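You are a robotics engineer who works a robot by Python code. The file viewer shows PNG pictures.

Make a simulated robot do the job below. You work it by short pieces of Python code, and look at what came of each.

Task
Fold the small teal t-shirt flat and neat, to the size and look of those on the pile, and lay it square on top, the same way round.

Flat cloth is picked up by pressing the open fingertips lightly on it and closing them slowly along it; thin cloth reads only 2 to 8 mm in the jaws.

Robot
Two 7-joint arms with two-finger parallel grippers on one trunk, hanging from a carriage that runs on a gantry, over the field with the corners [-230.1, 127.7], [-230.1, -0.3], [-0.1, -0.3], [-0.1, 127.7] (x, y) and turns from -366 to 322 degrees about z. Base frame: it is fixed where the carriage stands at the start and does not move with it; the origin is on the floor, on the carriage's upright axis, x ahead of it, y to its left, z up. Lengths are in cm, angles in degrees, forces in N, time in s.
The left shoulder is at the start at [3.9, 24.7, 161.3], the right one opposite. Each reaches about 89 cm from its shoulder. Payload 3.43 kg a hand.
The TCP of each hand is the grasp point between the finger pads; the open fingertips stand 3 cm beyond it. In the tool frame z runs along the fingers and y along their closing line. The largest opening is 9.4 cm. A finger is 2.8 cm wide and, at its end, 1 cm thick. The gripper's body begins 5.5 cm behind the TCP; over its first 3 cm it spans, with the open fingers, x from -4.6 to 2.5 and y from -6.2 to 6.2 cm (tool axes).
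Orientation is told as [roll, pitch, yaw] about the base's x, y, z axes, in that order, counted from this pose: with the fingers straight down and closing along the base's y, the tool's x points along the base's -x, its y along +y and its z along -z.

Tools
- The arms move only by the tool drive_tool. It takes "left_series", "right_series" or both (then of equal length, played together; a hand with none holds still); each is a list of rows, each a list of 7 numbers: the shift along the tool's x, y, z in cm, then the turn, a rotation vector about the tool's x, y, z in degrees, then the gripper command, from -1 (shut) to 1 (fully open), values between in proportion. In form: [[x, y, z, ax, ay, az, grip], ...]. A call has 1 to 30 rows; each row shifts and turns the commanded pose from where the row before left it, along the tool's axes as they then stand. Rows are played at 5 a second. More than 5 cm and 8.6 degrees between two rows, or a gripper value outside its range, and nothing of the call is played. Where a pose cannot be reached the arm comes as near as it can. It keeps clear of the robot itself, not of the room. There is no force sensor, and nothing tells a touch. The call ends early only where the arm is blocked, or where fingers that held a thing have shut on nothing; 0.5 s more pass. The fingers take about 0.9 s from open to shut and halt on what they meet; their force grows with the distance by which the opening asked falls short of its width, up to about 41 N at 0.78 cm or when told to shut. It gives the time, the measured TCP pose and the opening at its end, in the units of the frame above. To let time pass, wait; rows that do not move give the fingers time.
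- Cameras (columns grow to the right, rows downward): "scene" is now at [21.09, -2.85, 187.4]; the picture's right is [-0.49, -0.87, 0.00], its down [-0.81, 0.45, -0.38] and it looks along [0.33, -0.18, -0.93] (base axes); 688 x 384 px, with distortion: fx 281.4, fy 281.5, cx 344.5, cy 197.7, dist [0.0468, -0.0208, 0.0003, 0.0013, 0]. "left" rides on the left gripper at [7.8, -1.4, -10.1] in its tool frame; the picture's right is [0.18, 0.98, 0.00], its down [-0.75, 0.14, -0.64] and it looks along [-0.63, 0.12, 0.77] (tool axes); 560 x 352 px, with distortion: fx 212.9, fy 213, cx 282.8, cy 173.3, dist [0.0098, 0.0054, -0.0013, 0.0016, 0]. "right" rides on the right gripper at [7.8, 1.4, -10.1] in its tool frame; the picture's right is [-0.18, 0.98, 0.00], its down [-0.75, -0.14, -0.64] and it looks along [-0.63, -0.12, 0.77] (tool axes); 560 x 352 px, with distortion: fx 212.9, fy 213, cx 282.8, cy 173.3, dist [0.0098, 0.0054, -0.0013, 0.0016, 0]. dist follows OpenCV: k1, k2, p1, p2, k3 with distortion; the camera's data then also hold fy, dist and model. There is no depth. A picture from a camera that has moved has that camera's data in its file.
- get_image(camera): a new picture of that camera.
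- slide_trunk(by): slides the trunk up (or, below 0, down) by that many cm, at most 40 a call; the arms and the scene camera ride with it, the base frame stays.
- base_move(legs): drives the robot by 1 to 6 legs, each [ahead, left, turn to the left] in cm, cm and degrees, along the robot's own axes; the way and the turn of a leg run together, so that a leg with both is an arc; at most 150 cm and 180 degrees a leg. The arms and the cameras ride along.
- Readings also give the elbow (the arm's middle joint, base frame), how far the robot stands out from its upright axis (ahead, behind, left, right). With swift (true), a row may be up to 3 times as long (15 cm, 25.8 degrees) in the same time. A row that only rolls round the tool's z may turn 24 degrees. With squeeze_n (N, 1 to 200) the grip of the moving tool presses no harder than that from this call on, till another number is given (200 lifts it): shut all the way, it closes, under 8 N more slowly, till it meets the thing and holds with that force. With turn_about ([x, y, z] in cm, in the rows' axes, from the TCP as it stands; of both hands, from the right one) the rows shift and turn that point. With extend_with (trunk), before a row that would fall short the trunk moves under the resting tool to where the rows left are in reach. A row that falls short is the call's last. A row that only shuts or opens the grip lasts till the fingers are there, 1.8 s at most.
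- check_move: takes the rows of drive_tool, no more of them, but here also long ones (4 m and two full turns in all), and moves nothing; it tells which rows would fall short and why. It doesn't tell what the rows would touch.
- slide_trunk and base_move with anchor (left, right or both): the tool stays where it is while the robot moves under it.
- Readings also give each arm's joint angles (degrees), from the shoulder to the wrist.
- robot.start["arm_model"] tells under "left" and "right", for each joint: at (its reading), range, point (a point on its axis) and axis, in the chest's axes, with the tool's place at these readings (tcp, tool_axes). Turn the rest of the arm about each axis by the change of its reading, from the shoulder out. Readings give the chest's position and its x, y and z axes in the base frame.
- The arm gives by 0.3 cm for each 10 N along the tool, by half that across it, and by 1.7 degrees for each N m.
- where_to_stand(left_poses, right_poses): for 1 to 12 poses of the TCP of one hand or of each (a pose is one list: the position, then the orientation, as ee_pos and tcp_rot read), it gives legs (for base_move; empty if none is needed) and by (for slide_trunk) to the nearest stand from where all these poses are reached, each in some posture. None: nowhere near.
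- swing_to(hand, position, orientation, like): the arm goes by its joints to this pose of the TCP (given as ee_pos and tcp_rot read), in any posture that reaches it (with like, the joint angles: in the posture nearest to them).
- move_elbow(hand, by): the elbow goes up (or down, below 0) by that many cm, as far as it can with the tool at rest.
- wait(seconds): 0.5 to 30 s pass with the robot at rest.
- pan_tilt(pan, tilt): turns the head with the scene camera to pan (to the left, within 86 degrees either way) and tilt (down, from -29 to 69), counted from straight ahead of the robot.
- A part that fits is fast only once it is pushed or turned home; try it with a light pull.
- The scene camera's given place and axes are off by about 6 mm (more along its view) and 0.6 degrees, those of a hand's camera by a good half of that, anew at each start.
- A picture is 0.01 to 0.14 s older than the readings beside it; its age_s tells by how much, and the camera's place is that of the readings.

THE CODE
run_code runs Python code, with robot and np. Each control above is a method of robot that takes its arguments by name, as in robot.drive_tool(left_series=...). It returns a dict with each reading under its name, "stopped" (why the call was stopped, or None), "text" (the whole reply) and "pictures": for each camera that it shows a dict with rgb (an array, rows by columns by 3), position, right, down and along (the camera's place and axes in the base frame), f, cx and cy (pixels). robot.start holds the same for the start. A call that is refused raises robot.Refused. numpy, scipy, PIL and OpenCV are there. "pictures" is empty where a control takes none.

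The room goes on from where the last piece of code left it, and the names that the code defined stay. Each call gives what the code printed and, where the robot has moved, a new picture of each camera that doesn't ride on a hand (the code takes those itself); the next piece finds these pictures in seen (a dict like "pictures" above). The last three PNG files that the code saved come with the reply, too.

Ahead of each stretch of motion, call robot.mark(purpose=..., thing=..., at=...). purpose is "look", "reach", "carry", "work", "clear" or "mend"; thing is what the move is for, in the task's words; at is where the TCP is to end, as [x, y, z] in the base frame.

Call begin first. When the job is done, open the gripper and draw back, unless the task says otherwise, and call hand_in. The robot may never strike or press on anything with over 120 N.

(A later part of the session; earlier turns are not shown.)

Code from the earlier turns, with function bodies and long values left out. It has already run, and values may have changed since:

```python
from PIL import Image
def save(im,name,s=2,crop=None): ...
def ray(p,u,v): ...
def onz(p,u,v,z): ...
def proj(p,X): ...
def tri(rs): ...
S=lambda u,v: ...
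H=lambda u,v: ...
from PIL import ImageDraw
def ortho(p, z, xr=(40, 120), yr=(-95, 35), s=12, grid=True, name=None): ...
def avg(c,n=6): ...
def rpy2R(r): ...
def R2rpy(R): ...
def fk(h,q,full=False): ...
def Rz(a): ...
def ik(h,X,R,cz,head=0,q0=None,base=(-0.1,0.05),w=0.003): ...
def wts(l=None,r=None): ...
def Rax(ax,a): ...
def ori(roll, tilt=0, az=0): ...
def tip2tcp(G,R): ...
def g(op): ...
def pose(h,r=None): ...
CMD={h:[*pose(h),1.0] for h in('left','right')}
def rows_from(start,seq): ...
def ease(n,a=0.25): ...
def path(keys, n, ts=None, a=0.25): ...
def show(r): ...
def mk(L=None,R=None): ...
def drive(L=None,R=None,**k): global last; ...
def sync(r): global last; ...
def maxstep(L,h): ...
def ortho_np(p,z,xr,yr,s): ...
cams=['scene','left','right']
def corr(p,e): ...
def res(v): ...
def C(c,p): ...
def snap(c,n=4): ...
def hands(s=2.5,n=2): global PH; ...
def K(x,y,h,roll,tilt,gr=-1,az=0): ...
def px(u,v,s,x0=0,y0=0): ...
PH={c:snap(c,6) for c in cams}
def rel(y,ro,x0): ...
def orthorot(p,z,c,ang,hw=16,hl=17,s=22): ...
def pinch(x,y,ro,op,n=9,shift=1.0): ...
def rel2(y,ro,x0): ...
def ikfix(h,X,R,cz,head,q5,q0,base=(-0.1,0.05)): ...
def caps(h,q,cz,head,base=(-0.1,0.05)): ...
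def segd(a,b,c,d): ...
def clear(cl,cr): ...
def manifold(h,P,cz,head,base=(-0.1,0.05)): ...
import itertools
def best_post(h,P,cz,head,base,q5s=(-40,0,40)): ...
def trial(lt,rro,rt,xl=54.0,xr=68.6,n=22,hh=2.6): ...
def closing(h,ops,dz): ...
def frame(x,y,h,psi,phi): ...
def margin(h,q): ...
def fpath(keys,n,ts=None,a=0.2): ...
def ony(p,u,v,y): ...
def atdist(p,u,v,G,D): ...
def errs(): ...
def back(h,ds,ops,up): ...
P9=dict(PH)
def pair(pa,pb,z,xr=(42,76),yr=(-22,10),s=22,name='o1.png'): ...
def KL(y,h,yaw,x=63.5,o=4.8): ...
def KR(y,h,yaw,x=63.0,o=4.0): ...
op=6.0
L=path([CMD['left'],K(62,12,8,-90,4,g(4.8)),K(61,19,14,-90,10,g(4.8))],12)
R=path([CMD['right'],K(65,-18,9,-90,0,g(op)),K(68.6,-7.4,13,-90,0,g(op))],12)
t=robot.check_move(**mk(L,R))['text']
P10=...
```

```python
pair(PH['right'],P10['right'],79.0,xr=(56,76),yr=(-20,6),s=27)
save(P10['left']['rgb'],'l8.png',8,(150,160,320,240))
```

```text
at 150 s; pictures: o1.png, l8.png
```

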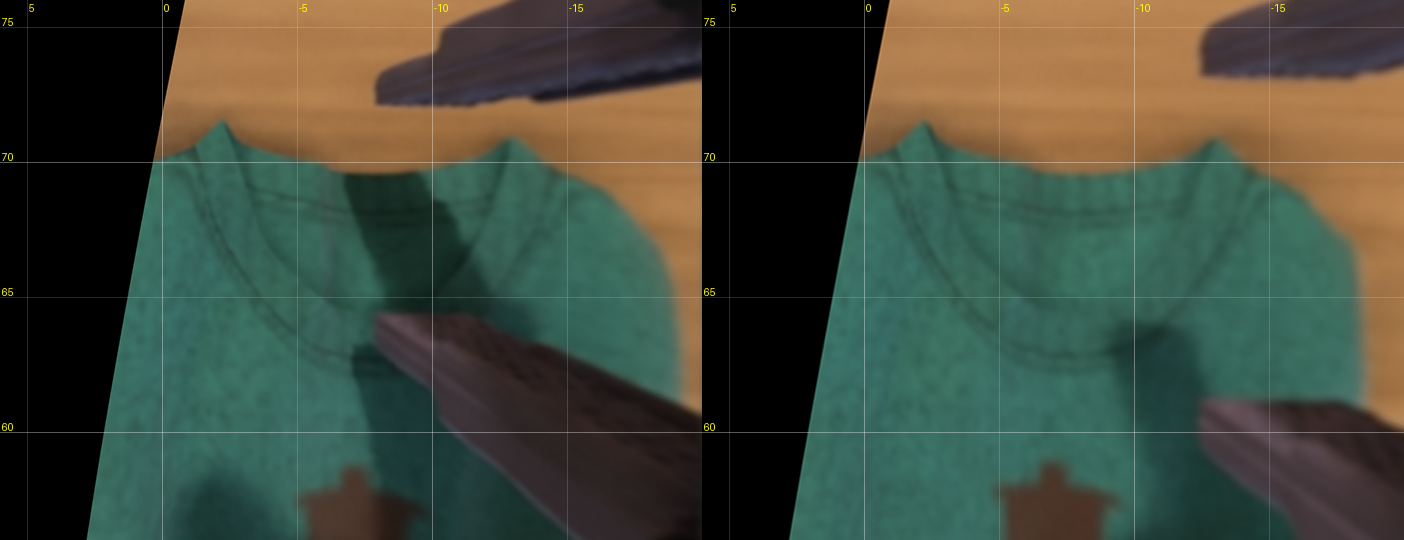

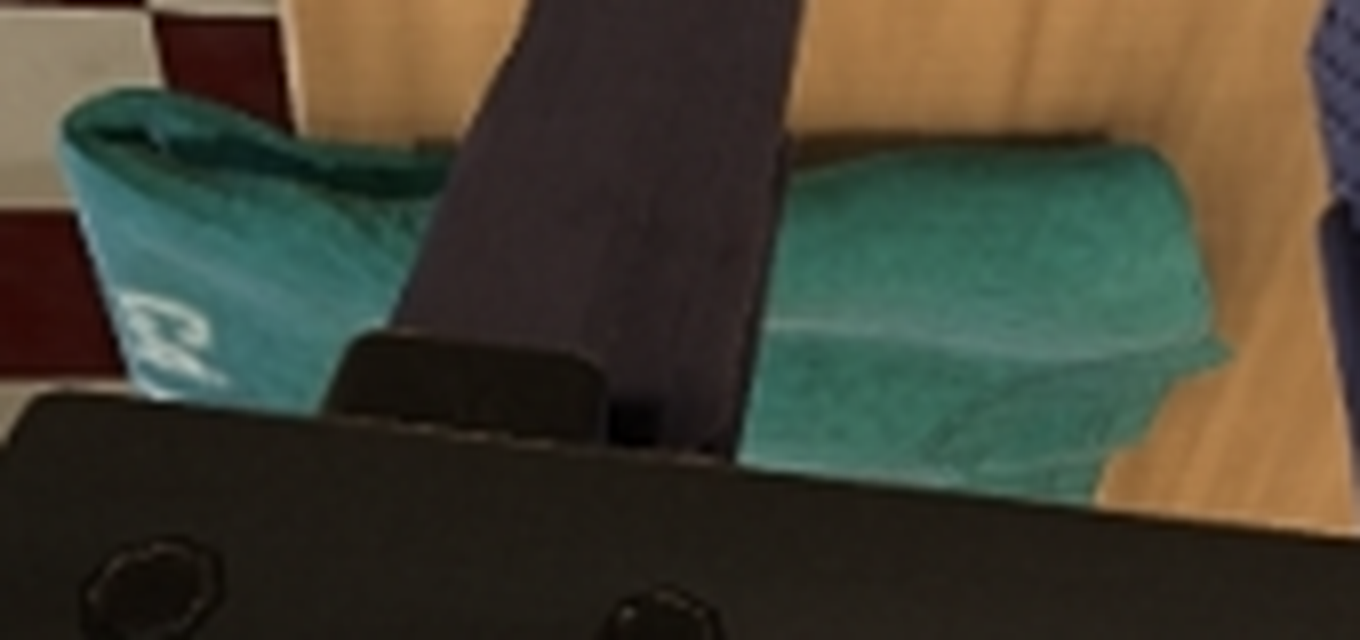

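```python
yn=-7.7
tests={'pinch':K(66.7,yn,0,0,0),'mid':K(60,yn,14,0,45),'hang':K(49,yn,21,0,80),'end':K(64,yn,0,0,0),'deep':K(51.5,-6.5,0.8,-90,88),'deep2':K(43,-6.5,-1,-90,88)}
for head,bx,cz in itertools.product((35,45),(-8,-14),(118,126,132)):
    q=[50,10,10,50,0,-90,0];out=[]
    for k,Pp in tests.items():
        if k=='deep': q=[0,20,10,90,0,-10,90]
        q,e,a=ik('right',Pp[0],Pp[1],cz,head,q,(bx,1));out.append(f"{k}:{q.round(0).astype(int).tolist()}"+(' FAIL' if e>0.2 else ''))
    print(head,bx,cz,*out,sep=' | ')
p=P9['scene']
for uv in [(120,146),(87,259),(19,37)]: print(onz(p,*uv,0).round(0),onz(p,*uv,76).round(0))
```

```text
35 | -8 | 118 | pinch:[33, 16, 19, 71, 7, -107, 4] | mid:[2, 23, 9, 125, 12, -92, 21] | hang:[-53, 146, -4, 143, 29, -107, 136] FAIL | end:[-65, 145, 9, 78, -27, 31, 171] FAIL | deep:[-25, -10, 6, 111, 25, 6, 86] | deep2:[-37, -15, 1, 114, 27, 15, 86]
35 | -8 | 126 | pinch:[32, 14, 20, 61, 7, -95, 4] | mid:[-4, 22, 4, 119, 23, -79, 16] | hang:[-28, 5, -8, 138, 49, -24, -15] | end:[28, 13, 14, 67, 33, -99, -16] | deep:[-21, -11, 10, 95, 23, 17, 91] | deep2:[-31, -13, 2, 97, 29, 25, 94]
35 | -8 | 132 | pinch:[33, 14, 21, 49, 6, -85, 4] | mid:[-6, 14, 6, 113, 27, -68, 7] | hang:[-30, 5, -7, 129, 45, -16, -6] | end:[29, 11, 20, 57, 25, -88, -12] | deep:[-16, -11, 14, 81, 21, 26, 93] | deep2:[-25, -13, 6, 82, 29, 33, 98]
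35 | -14 | 118 | pinch:[46, 20, 17, 48, 5, -98, 4] | mid:[11, 21, 11, 114, 13, -88, 13] | hang:[-10, -1, 2, 140, 46, -41, -28] | end:[42, 19, 11, 56, 31, -103, -16] | deep:[-17, -6, 10, 105, 24, 2, 88] | deep2:[-29, -9, 3, 110, 28, 9, 88]
35 | -14 | 126 | pinch:[48, 20, 18, 32, 4, -84, 5] | mid:[5, 17, 10, 109, 17, -76, 10] | hang:[-19, 4, 0, 131, 41, -29, -11] | end:[41, 16, 18, 46, 21, -89, -10] | deep:[-13, -7, 13, 89, 22, 14, 92] | deep2:[-24, -9, 5, 93, 28, 20, 94]
35 | -14 | 132 | pinch:[55, 22, 15, 10, 0, -68, 8] FAIL | mid:[3, 14, 11, 103, 16, -66, 11] | hang:[-22, 4, 1, 122, 37, -21, -3] | end:[44, 17, 20, 31, 12, -77, -3] | deep:[-8, -7, 16, 74, 20, 24, 94] | deep2:[-18, -13, 13, 79, 21, 30, 94]
45 | -8 | 118 | pinch:[24, 19, 33, 80, 5, -111, 3] | mid:[-6, 16, 28, 132, 8, -92, 17] | hang:[-24, 30, -16, 143, 83, -29, -16] FAIL | end:[18, 21, 26, 86, 24, -114, -9] | deep:[-31, -13, 14, 115, 27, 7, 91] | deep2:[-42, -19, 8, 117, 28, 18, 90]
45 | -8 | 126 | pinch:[22, 17, 34, 71, 7, -99, 1] | mid:[-13, 14, 22, 126, 21, -78, 11] | hang:[-37, -8, 7, 143, 37, -21, -11] | end:[18, 17, 28, 77, 27, -102, -13] | deep:[-26, -13, 17, 99, 25, 17, 95] | deep2:[-36, -15, 8, 100, 33, 26, 99]
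45 | -8 | 132 | pinch:[23, 17, 35, 61, 6, -90, 1] | mid:[-12, 5, 24, 119, 23, -66, 1] | hang:[-38, -11, 9, 133, 32, -12, -4] | end:[19, 14, 33, 69, 20, -92, -10] | deep:[-21, -13, 21, 85, 24, 26, 98] | deep2:[-29, -16, 13, 85, 32, 34, 102]
45 | -14 | 118 | pinch:[34, 25, 30, 62, 6, -104, 1] | mid:[3, 18, 28, 121, 12, -89, 9] | hang:[-22, 38, -8, 143, 83, -44, -14] FAIL | end:[31, 28, 16, 64, 47, -109, -29] | deep:[-23, -8, 18, 109, 25, 2, 92] | deep2:[-34, -14, 13, 114, 27, 11, 91]
45 | -14 | 126 | pinch:[34, 24, 31, 50, 6, -91, 0] | mid:[-2, 12, 27, 115, 16, -76, 5] | hang:[-26, -7, 17, 136, 30, -27, -9] | end:[29, 21, 30, 60, 18, -95, -9] | deep:[-19, -8, 20, 93, 24, 14, 96] | deep2:[-28, -15, 16, 97, 26, 22, 96]
45 | -14 | 132 | pinch:[37, 26, 31, 36, 3, -80, 2] | mid:[-3, 7, 28, 109, 15, -66, 4] | hang:[-28, -10, 18, 128, 25, -18, -4] | end:[30, 21, 33, 49, 13, -85, -6] | deep:[-14, -8, 23, 79, 23, 23, 98] | deep2:[-22, -14, 20, 82, 25, 30, 99]
[163. 130.   0.] [94. 65. 76.]
[ 86. 130.   0.] [55. 66. 76.]
[298. 242.   0.] [162. 122.  76.]
at 150 s; pictures: none, as the robot has not moved
```

```python
robot.mark(purpose='mend',thing='teal t-shirt: take the collar and hem together',at=[66.7,-7.7,81.3])
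r=robot.base_move(legs=[[-9.6,3.2,25]],anchor='right');sync(r);show(r)
r=robot.slide_trunk(by=6,anchor='right');sync(r);show(r)
r=robot.pan_tilt(pan=-32,tilt=56);last=r
op=4.2
R=path([CMD['right'],K(66.7,yn,2.6,0,0,g(op))],8,a=0.15)
R2=[K(66.7,yn,0,0,0,g(op))]
R3=path([R2[0],K(64,yn,8,0,22),K(58,yn,15.5,0,48),K(49.5,yn,21,0,72)],14)
print(maxstep(R,'right'),robot.check_move(**mk(None,R+R2+R3))['text'])
```

```text
left [36.66, 43.94, 86.01] [9.9, 0.0, -64.5] gap 4.75 q [31.9, -4.9, -1.0, 87.3, -12.3, -109.9, -75.3] elb [2.9, 31.1, 89.8] err [0. 0. 0.]
right [68.54, -7.28, 85.15] [0.0, 0.0, -90.0] gap 5.97 q [55.6, 11.5, 3.5, 44.1, 19.0, -101.0, 85.0] elb [33.3, -13.4, 100.6] err [0. 0. 0.]
chest [-10.07, 1.04, 116.75] [-10.37, 0.97, 25.2] t 154.3 stopped None
left [36.63, 43.97, 91.93] [9.8, 0.0, -64.5] gap 4.75 q [31.9, -4.9, -0.9, 87.2, -12.5, -109.9, -75.2] elb [2.9, 31.1, 95.7] err [0. 0. 0.]
right [68.51, -7.25, 85.1] [0.0, 0.0, -90.0] gap 5.97 q [55.2, 10.3, 6.6, 35.7, 17.2, -91.6, 85.7] elb [33.1, -13.0, 106.3] err [0. 0. 0.]
chest [-10.08, 1.04, 122.69] [-10.37, 0.97, 25.2] t 155.9 stopped None
(np.float64(0.32), np.float64(12.72)) every row is in reach
at 157 s; pictures: scene
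```

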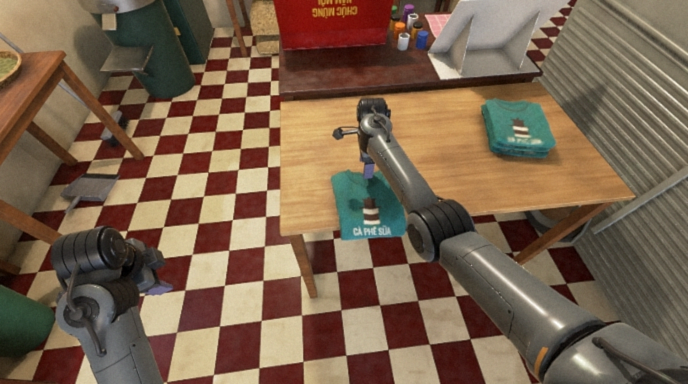

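```python
R=path([CMD['right'],K(66.7,yn,2.4,0,0,g(op))],13,a=0.12)+[K(66.7,yn,h,0,0,g(op)) for h in(1.6,0.9,0.4,0.05,-0.13)]
t=robot.check_move(**mk(None,R))['text'];print(t,maxstep(R,'right'))
if 'every row' in t:
    r=drive(None,R)
    PH={c:snap(c,3) for c in ('scene','right')};save(PH['right']['rgb'],'r.png',2.5)
```

```text
every row is in reach (np.float64(0.8), np.float64(7.58))
left [36.7, 43.96, 91.99] [9.9, 0.0, -64.5] gap 4.75 q [32.0, -4.9, -0.9, 87.3, -12.5, -109.9, -75.2] elb [2.9, 31.1, 95.7] err [ 0.07 -0.01  0.06]
right [66.84, -7.72, 81.6] [0.1, 0.0, -0.2] gap 4.1 q [49.7, 13.2, 11.0, 38.8, -22.5, -89.8, 30.6] elb [32.0, -15.6, 103.8] err [ 0.14 -0.02  0.53]
chest [-10.03, 1.04, 122.71] [-10.38, 0.97, 25.2] t 160.9 stopped None
at 161 s; pictures: scene, r.png
```

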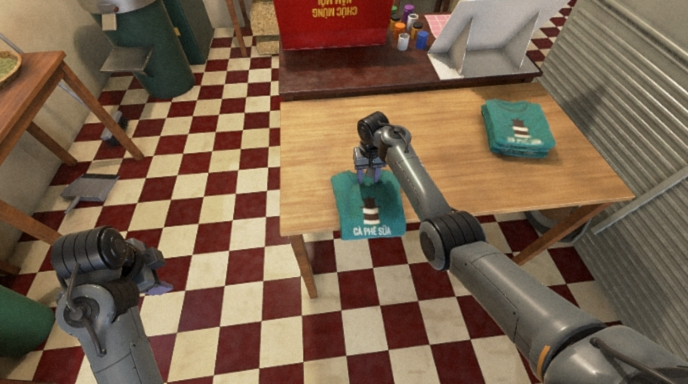

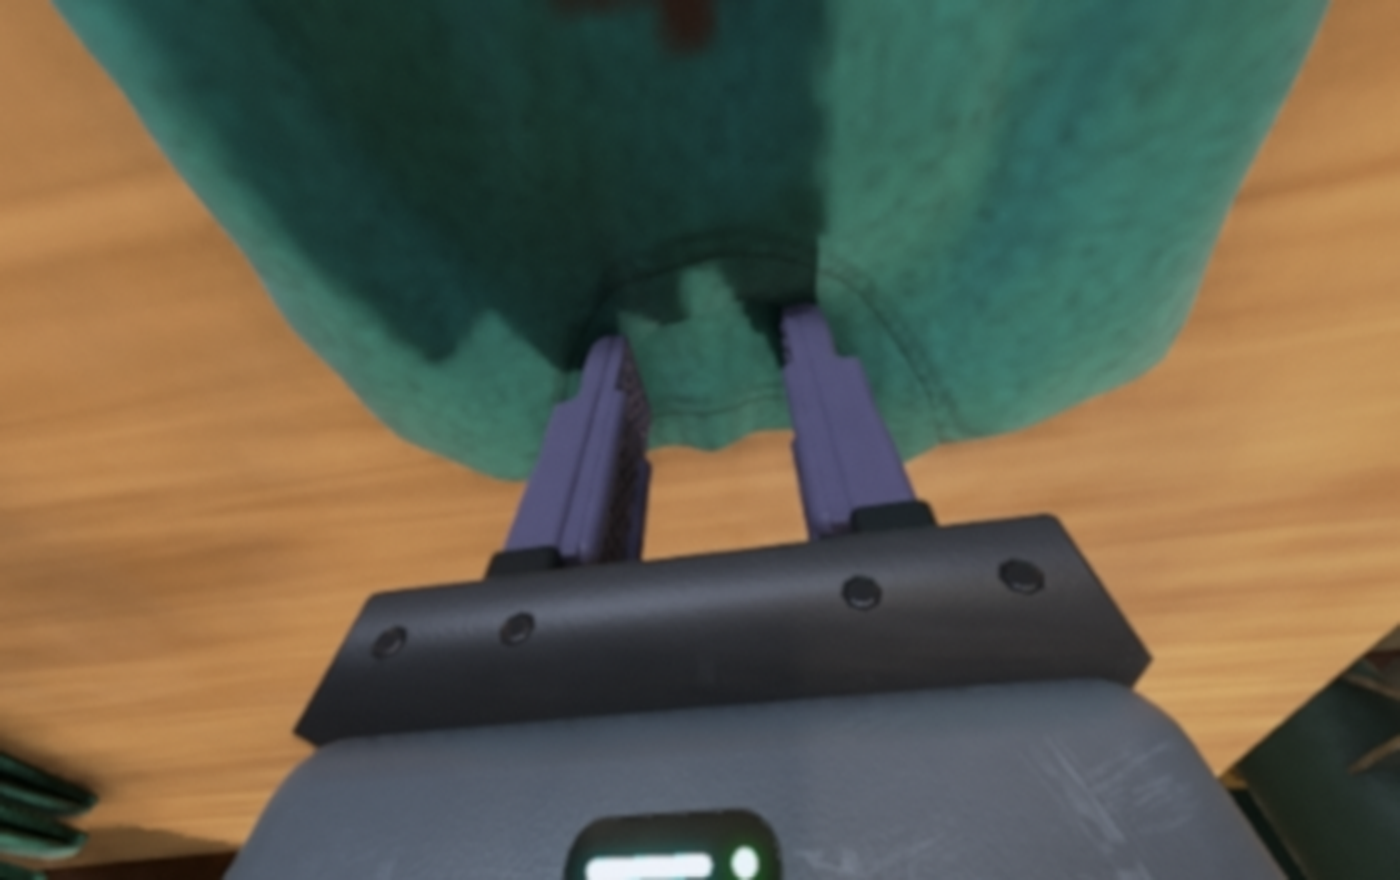

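```python
ops=list(np.linspace(4.2,1.7,7)[1:])+[0,0,0,0]
r=drive(None,closing('right',ops,0.22))
PH={c:snap(c,3) for c in ('scene','right')};save(PH['right']['rgb'],'r.png',2.5)
save(PH['scene']['rgb'],'s.png',8,(300,130,440,260))
```

```text
left [36.71, 43.96, 92.03] [9.9, 0.0, -64.5] gap 4.75 q [32.0, -4.9, -0.9, 87.3, -12.5, -110.0, -75.2] elb [2.9, 31.1, 95.7] err [ 0.08 -0.01  0.1 ]
right [66.91, -7.73, 81.65] [0.3, -0.1, 0.2] gap 0.84 q [49.8, 13.3, 11.1, 38.7, -22.6, -89.7, 30.2] elb [32.1, -15.6, 103.9] err [ 0.17 -0.03  0.36]
chest [-10.02, 1.05, 122.7] [-10.37, 0.97, 25.2] t 168.7 stopped None
at 169 s; pictures: scene, r.png, s.png
```

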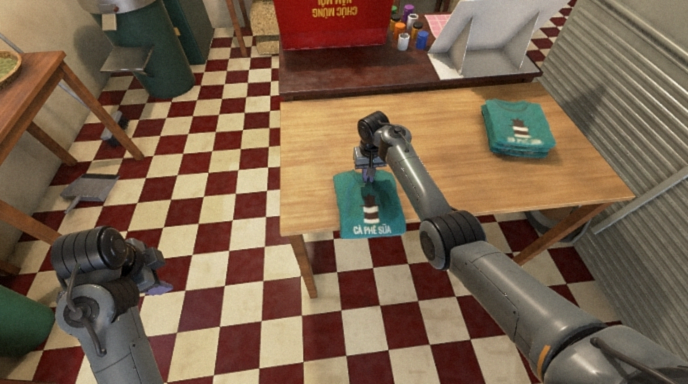

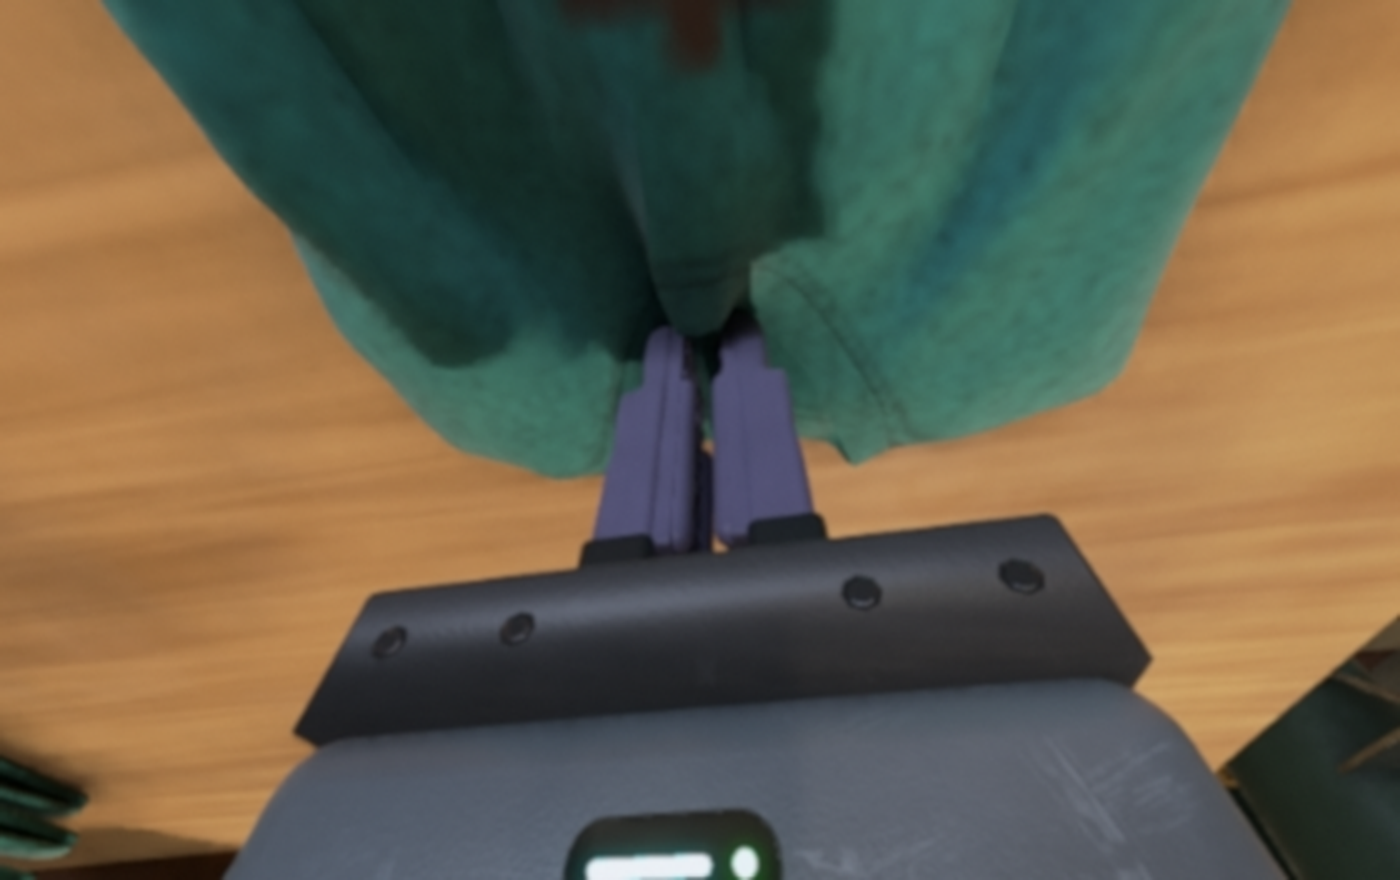

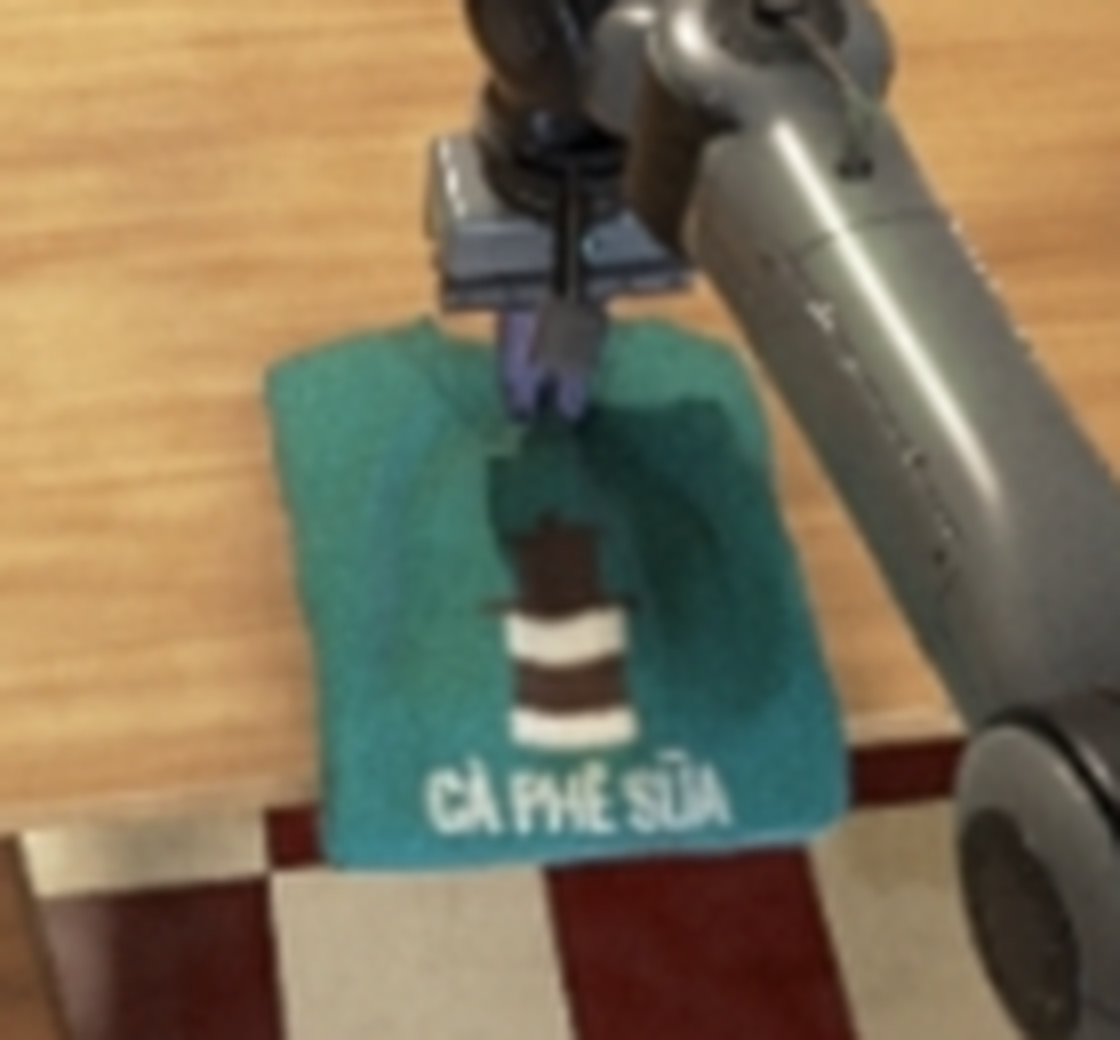

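```python
robot.mark(purpose='mend',thing='teal t-shirt: hang it collar up to settle the sleeves',at=[53,-7.7,101])
R=path([CMD['right'],K(66.2,yn,4,0,10),K(64,yn,10,0,30)],10)
t=robot.check_move(**mk(None,R))['text'];print(t)
if 'every row' in t:
    r=drive(None,R)
    PH={c:snap(c,2) for c in ('scene','right')};save(PH['right']['rgb'],'r.png',2.5)
    save(PH['scene']['rgb'],'s.png',8,(300,130,440,260))
```

```text
every row is in reach
left [36.65, 43.96, 92.02] [9.9, 0.0, -64.5] gap 4.75 q [32.0, -4.9, -0.9, 87.3, -12.5, -110.0, -75.2] elb [3.0, 31.1, 95.7] err [ 0.02 -0.01  0.09]
right [62.48, -7.74, 90.8] [0.1, -29.8, -0.1] gap 0.46 q [24.4, 12.2, 9.0, 91.9, -25.9, -88.9, 39.8] elb [22.1, -19.5, 93.9] err [-0.02 -0.04  0.  ]
chest [-10.07, 1.05, 122.69] [-10.37, 0.97, 25.2] t 171.2 stopped None
at 172 s; pictures: scene, r.png, s.png
```

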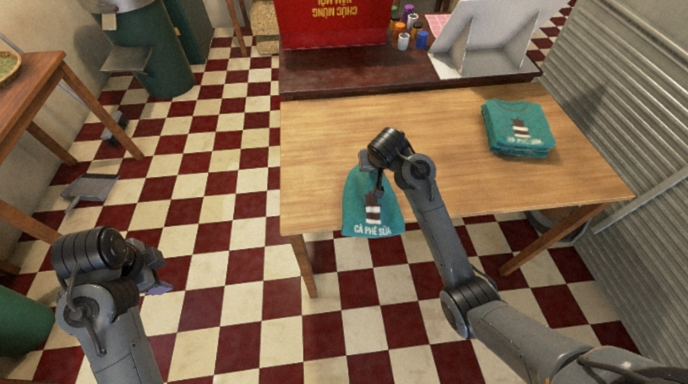

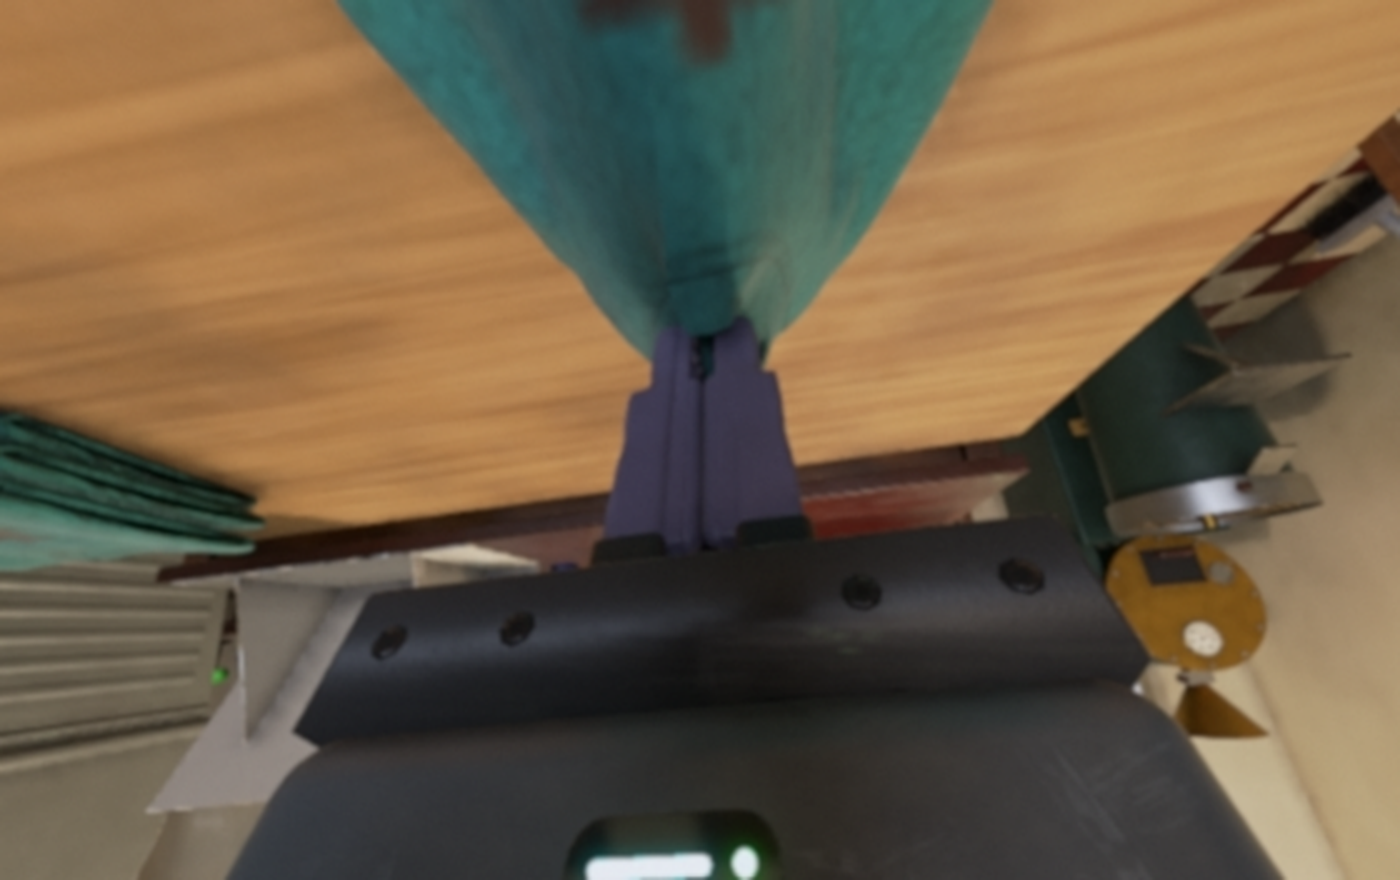

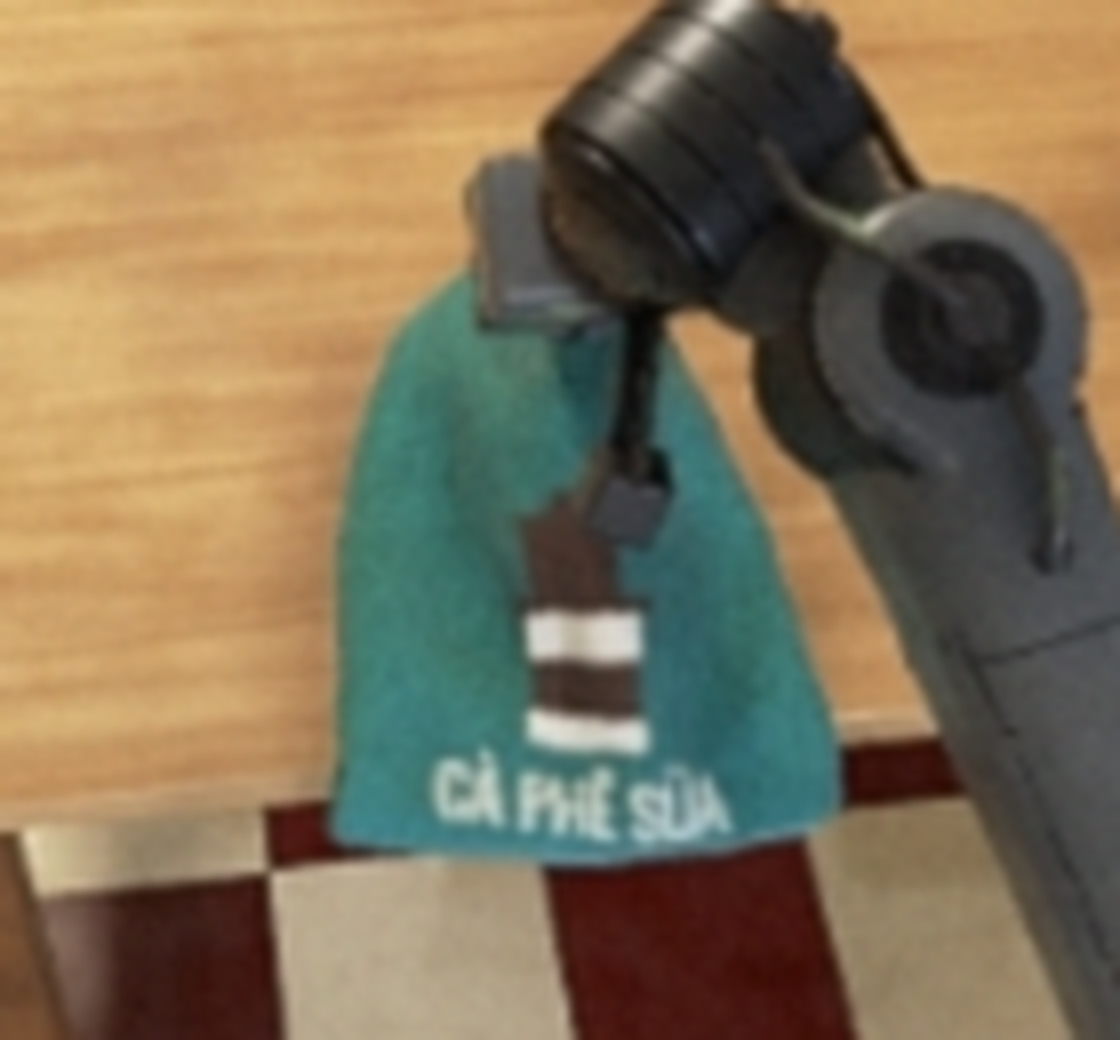

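```python
def lookat(campos,target,up=(0,0,1),h='left'):
    # tool pose that puts the hand camera at campos with target a little above the picture's middle
    c={'left':(np.array([7.8,-1.4,-10.1]),np.array([[0.18,0.98,0],[-0.75,0.14,-0.64],[-0.63,0.12,0.77]]))}[h]
    return c
Rm=ori(-75,42,-60)
G=np.array([55,16,91.]);X=tip2tcp(G,Rm)
cam=X+Rm@[7.8,-1.4,-10.1];print('cam',cam.round(1),'along',(Rm@[-0.63,0.12,0.77]).round(2),'finger',Rm[:,2].round(2))
fake=dict(P10['left']);fake['position']=cam;fake['right']=Rm@[0.18,0.98,0];fake['down']=Rm@[-0.75,0.14,-0.64];fake['along']=Rm@[-0.63,0.12,0.77]
print(proj(fake,[[64,-7.7,88],[66,0,80],[50,3,79],[53,-7.7,100]]).round(0))
for G,ro,t,az in [([62,18,86],-90,20,-45),([60,16,86],-105,25,-30),([60,18,92],-105,25,-20),([62,14,86],-110,30,-10)]:
    Rm=ori(ro,t,az);X=tip2tcp(G,Rm);cam=X+Rm@[7.8,-1.4,-10.1]
    fake['position']=cam;fake['right']=Rm@[0.18,0.98,0];fake['down']=Rm@[-0.75,0.14,-0.64];fake['along']=Rm@[-0.63,0.12,0.77]
    L=path([CMD['left'],(X,Rm,1.0)],12)
    print(G,cam.round(0),proj(fake,[[64,-7.7,88],[66,0,80],[50,3,79],[53,-7.7,100]]).round(0).tolist(),robot.check_move(**mk(L,None))['text'][:90])
```

```text
cam [48.3 29.  95.5] along [ 0.45 -0.88 -0.14] finger [ 0.33 -0.58 -0.74]
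[[268. 165.]
 [295. 110.]
 [193.  72.]
 [208. 236.]]
[62, 18, 86] [58. 29. 96.] [[265.0, 257.0], [276.0, 191.0], [159.0, 181.0], [188.0, 377.0]] left hand would fall short: row 9, 10, 11, 12 (row 9: joint 2 at its end (1 is at the shou
[60, 16, 86] [56. 27. 96.] [[317.0, 251.0], [308.0, 181.0], [194.0, 202.0], [281.0, 390.0]] left hand would fall short: row 11, 12 (row 11: joint 2 at its end (1 is at the shoulder);
[60, 18, 92] [ 56.  28. 103.] [[301.0, 233.0], [291.0, 171.0], [192.0, 188.0], [268.0, 346.0]] every row is in reach
[62, 14, 86] [57. 23. 97.] [[324.0, 267.0], [300.0, 190.0], [176.0, 232.0], [312.0, 463.0]] left hand would fall short: row 11, 12 (row 11: joint 2 at its end (1 is at the shoulder);
at 172 s; pictures: scene
```

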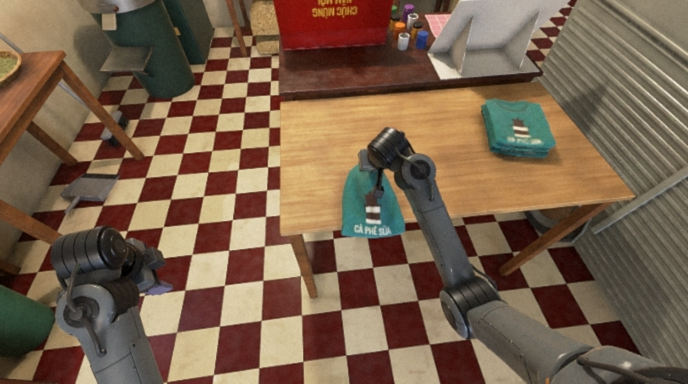

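```python
for G,ro,t,az in [([60,22,88],-90,45,-70),([58,24,88],-80,50,-65),([56,22,88],-80,50,-65),([58,28,90],-85,50,-70),([54,26,88],-80,55,-65)]:
    Rm=ori(ro,t,az);X=tip2tcp(G,Rm);cam=X+Rm@[7.8,-1.4,-10.1]
    fake['position']=cam;fake['right']=Rm@[0.18,0.98,0];fake['down']=Rm@[-0.75,0.14,-0.64];fake['along']=Rm@[-0.63,0.12,0.77]
    L=path([CMD['left'],(X,Rm,1.0)],12)
    print(G,cam.round(0),proj(fake,[[64,-7.7,88],[66,0,80],[50,3,79],[53,-7.7,100]]).round(0).tolist(),robot.check_move(**mk(L,None))['text'][:110])
```

```text
[60, 22, 88] [56. 36. 92.] [[269.0, 177.0], [282.0, 128.0], [183.0, 119.0], [220.0, 244.0]] left hand would fall short: row 10, 11, 12 (row 10: the arm is stretched; short by 2.9 cm and 5.0 degrees; no 
[58, 24, 88] [52. 38. 90.] [[254.0, 165.0], [272.0, 120.0], [176.0, 103.0], [204.0, 226.0]] left hand would fall short: row 11, 12 (row 11: the arm is stretched; short by 1.6 cm and 3.0 degrees; the las
[56, 22, 88] [50. 36. 90.] [[265.0, 164.0], [285.0, 117.0], [191.0, 100.0], [215.0, 227.0]] left hand would fall short: row 7, 8, 9, 10, 11 (row 7: the arm would meet the robot's body; short by 2.8 cm a
[58, 28, 90] [53. 42. 92.] [[263.0, 157.0], [277.0, 115.0], [192.0, 101.0], [218.0, 211.0]] left hand would fall short: row 10, 11, 12 (row 10: the arm is stretched; short by 1.7 cm and 4.0 degrees; no 
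[54, 26, 88] [48. 40. 89.] [[268.0, 152.0], [286.0, 110.0], [202.0, 97.0], [224.0, 209.0]] every row is in reach
at 172 s; pictures: scene
```

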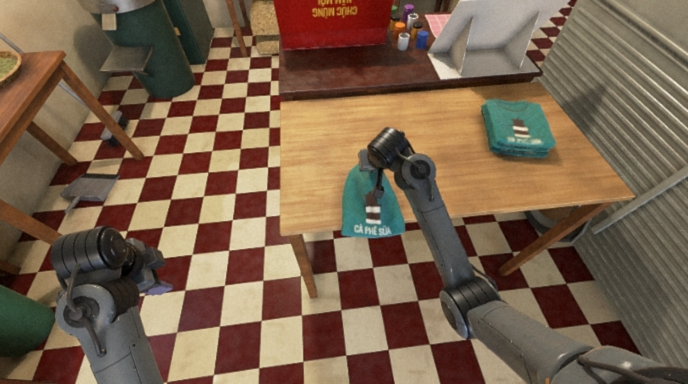

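```python
robot.mark(purpose='look',thing='teal t-shirt: underside of the lifted packet',at=[float(v) for v in X.round(1)])
r=drive(L,None)
PH={c:snap(c,4) for c in ('left',)};save(PH['left']['rgb'],'l.png',7,(170,50,370,220))
```

```text
left [53.03, 28.12, 89.87] [20.2, -52.3, -90.2] gap 9.27 q [71.1, -16.5, 61.1, 12.4, 31.0, -76.3, -144.3] elb [15.0, 32.2, 113.4] err [ 0.07 -0.11  0.15]
right [62.51, -7.74, 90.81] [0.1, -29.8, -0.1] gap 0.46 q [24.4, 12.3, 8.9, 91.8, -25.9, -88.8, 39.8] elb [22.1, -19.5, 94.0] err [ 0.01 -0.04  0.01]
chest [-10.06, 1.04, 122.8] [-10.37, 0.97, 25.2] t 176.3 stopped None
at 177 s; pictures: scene, l.png
```

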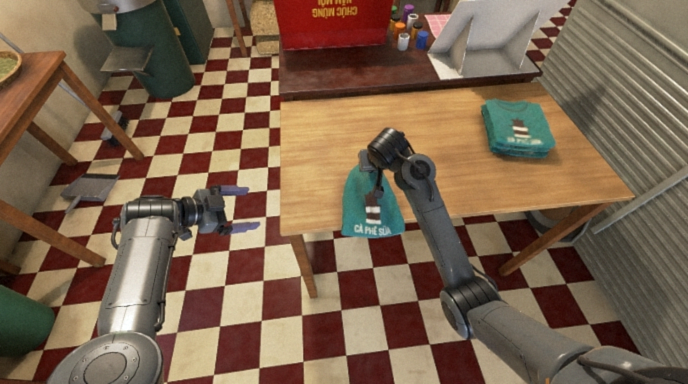

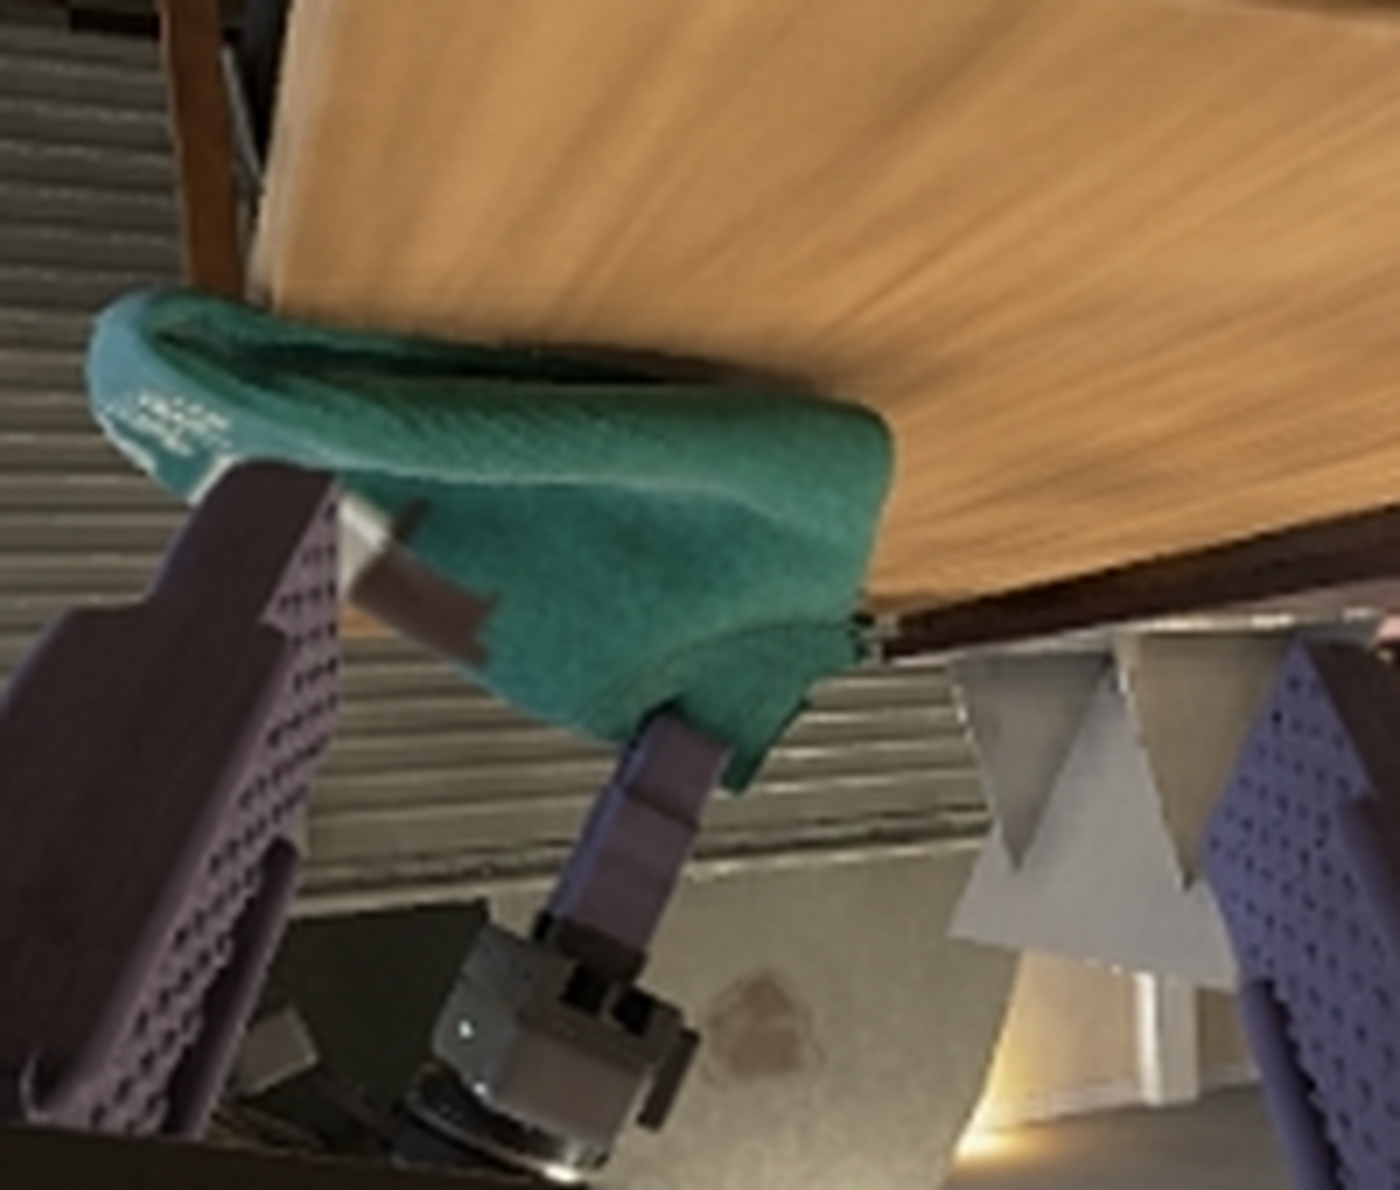

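```python
PH.update({c:snap(c,4) for c in ('scene','right')})
pair(PH['scene'],PH['right'],78.4,xr=(44,76),yr=(-22,8),s=23)
im=Image.fromarray(PH['left']['rgb'][50:220,170:370]).resize((1400,1190),Image.LANCZOS);d=ImageDraw.Draw(im)
for x in range(50,72,2):
    for y in (2,):
        u,v=proj(PH['left'],[x,y,78.1])[0];u=(u-170+.5)*7;v=(v-50+.5)*7;d.ellipse([u-3,v-3,u+3,v+3],fill='red');d.text((u,v-16),str(x),fill='white')
im.rotate(180).save('l.png')
```

```text
at 177 s; pictures: o1.png, l.png
```

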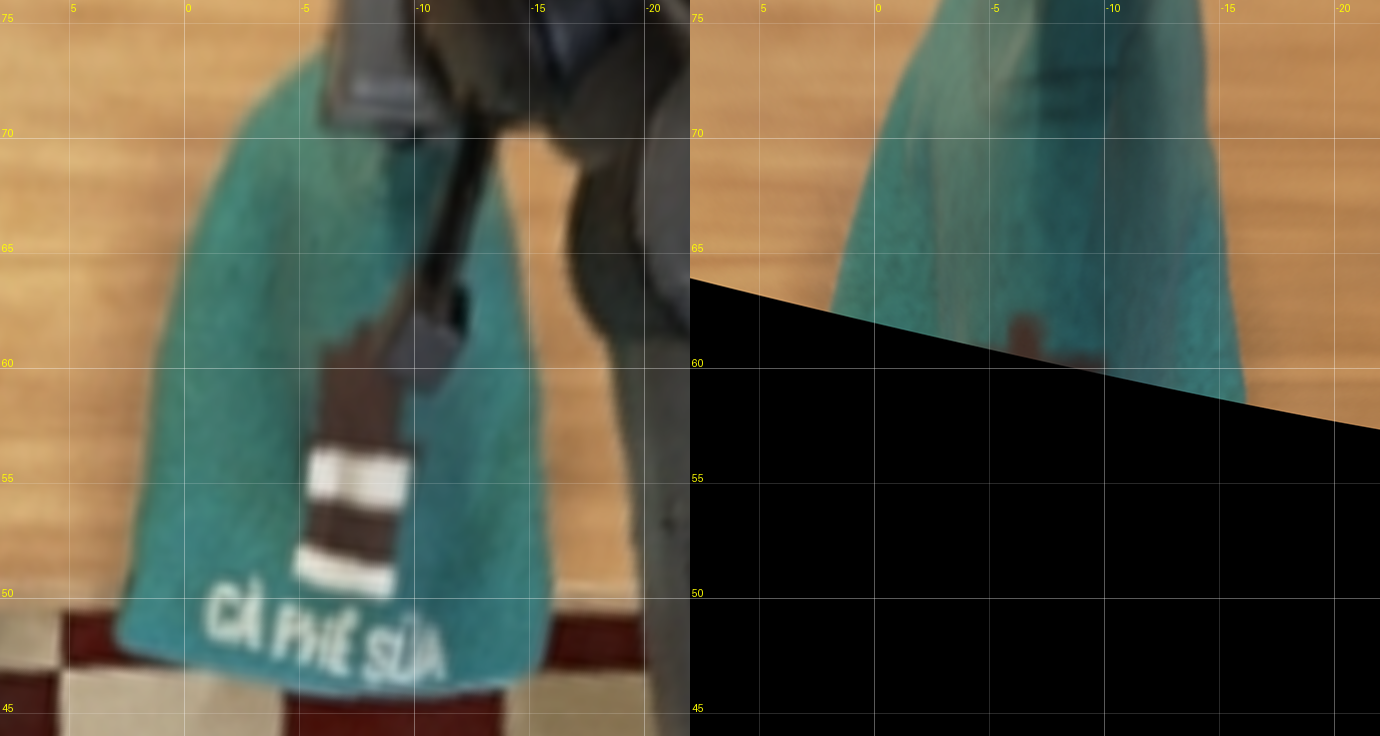

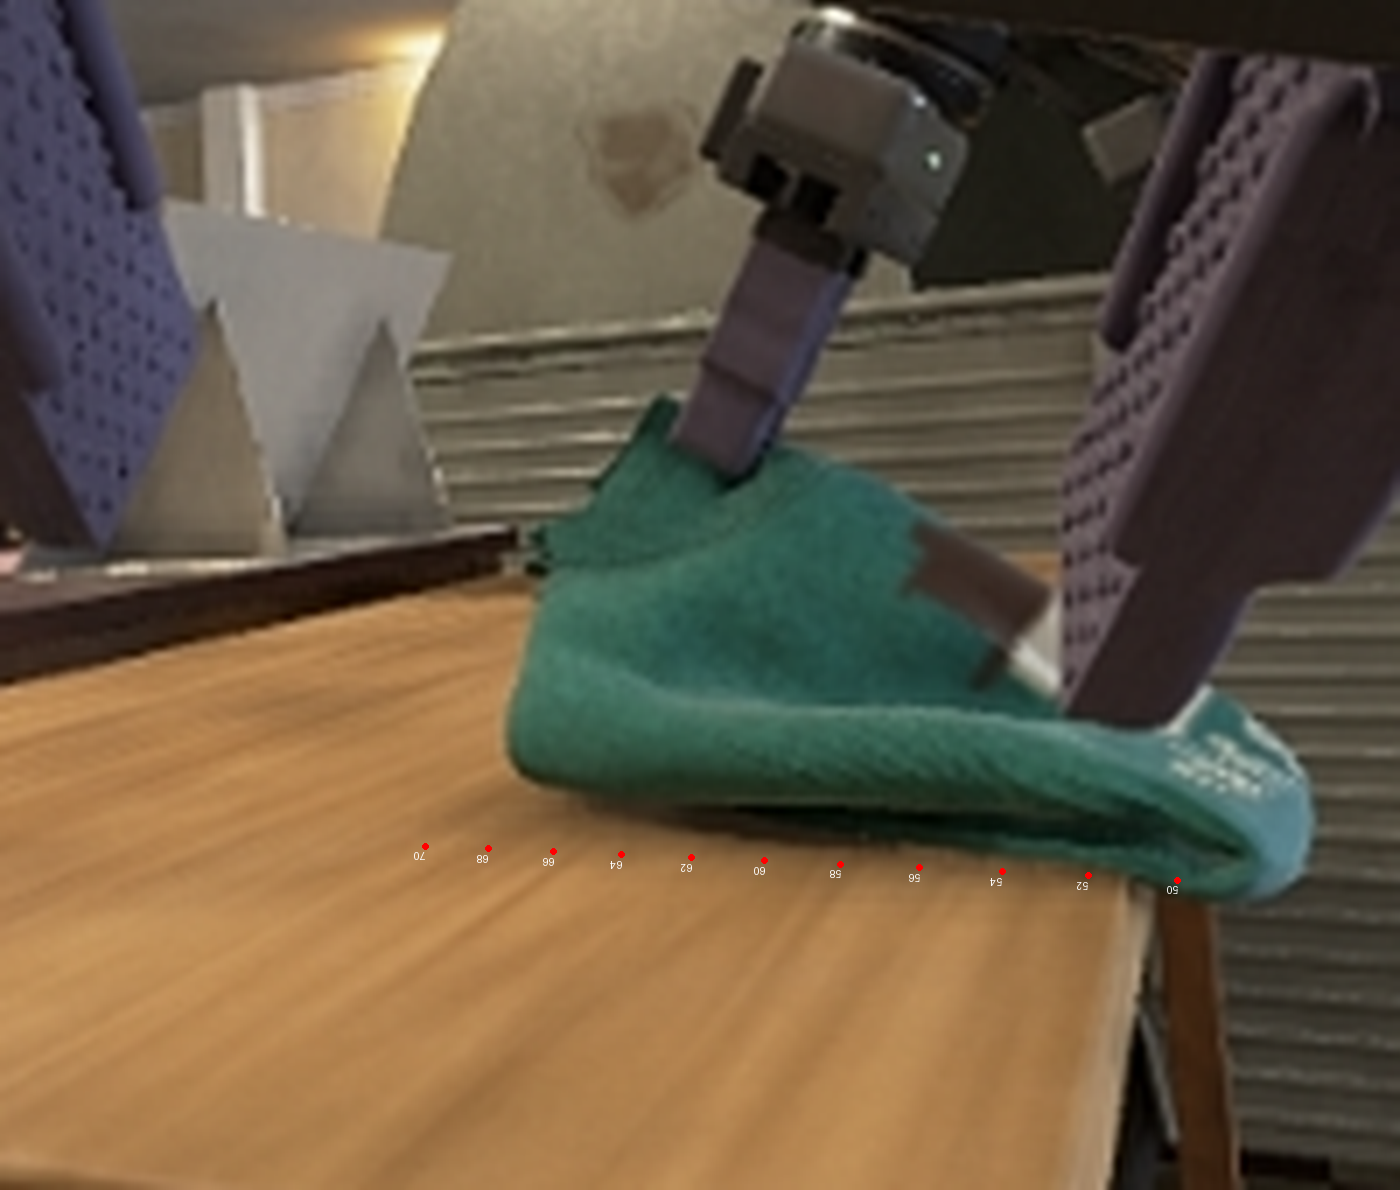

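```python
robot.mark(purpose='mend',thing='teal t-shirt: hang it collar up to settle the sleeves',at=[51,-7.7,101])
R=path([CMD['right'],K(59.5,yn,16.5,0,55),K(54,yn,22.5,0,82)],14)
t=robot.check_move(**mk(None,R))['text'];print(t)
def look3(crop=(150,40,380,270),sc=(290,130,450,290)):
    global PH
    PH={c:snap(c,3) for c in cams}
    im=PH['left']['rgb'][crop[1]:crop[3],crop[0]:crop[2]][::-1,::-1];save(np.ascontiguousarray(im),'l.png',5)
    save(PH['right']['rgb'],'r.png',2);save(PH['scene']['rgb'],'s.png',7,sc)
if 'every row' in t:
    r=drive(None,R);look3()
```

```text
every row is in reach
left [52.98, 28.2, 89.84] [20.1, -52.3, -90.0] gap 9.27 q [71.1, -16.6, 61.1, 12.6, 31.5, -76.4, -144.6] elb [15.0, 32.2, 113.4] err [ 0.02 -0.03  0.12]
right [50.97, -7.76, 101.09] [-0.6, -82.0, 0.7] gap 0.46 q [-2.2, 22.3, -22.2, 126.8, 58.2, -38.8, -10.0] elb [10.5, -29.5, 90.9] err [-0.06 -0.06 -0.03]
chest [-10.08, 1.06, 122.72] [-10.37, 0.97, 25.2] t 181.1 stopped None
at 185 s; pictures: scene, l.png, r.png, s.png
```

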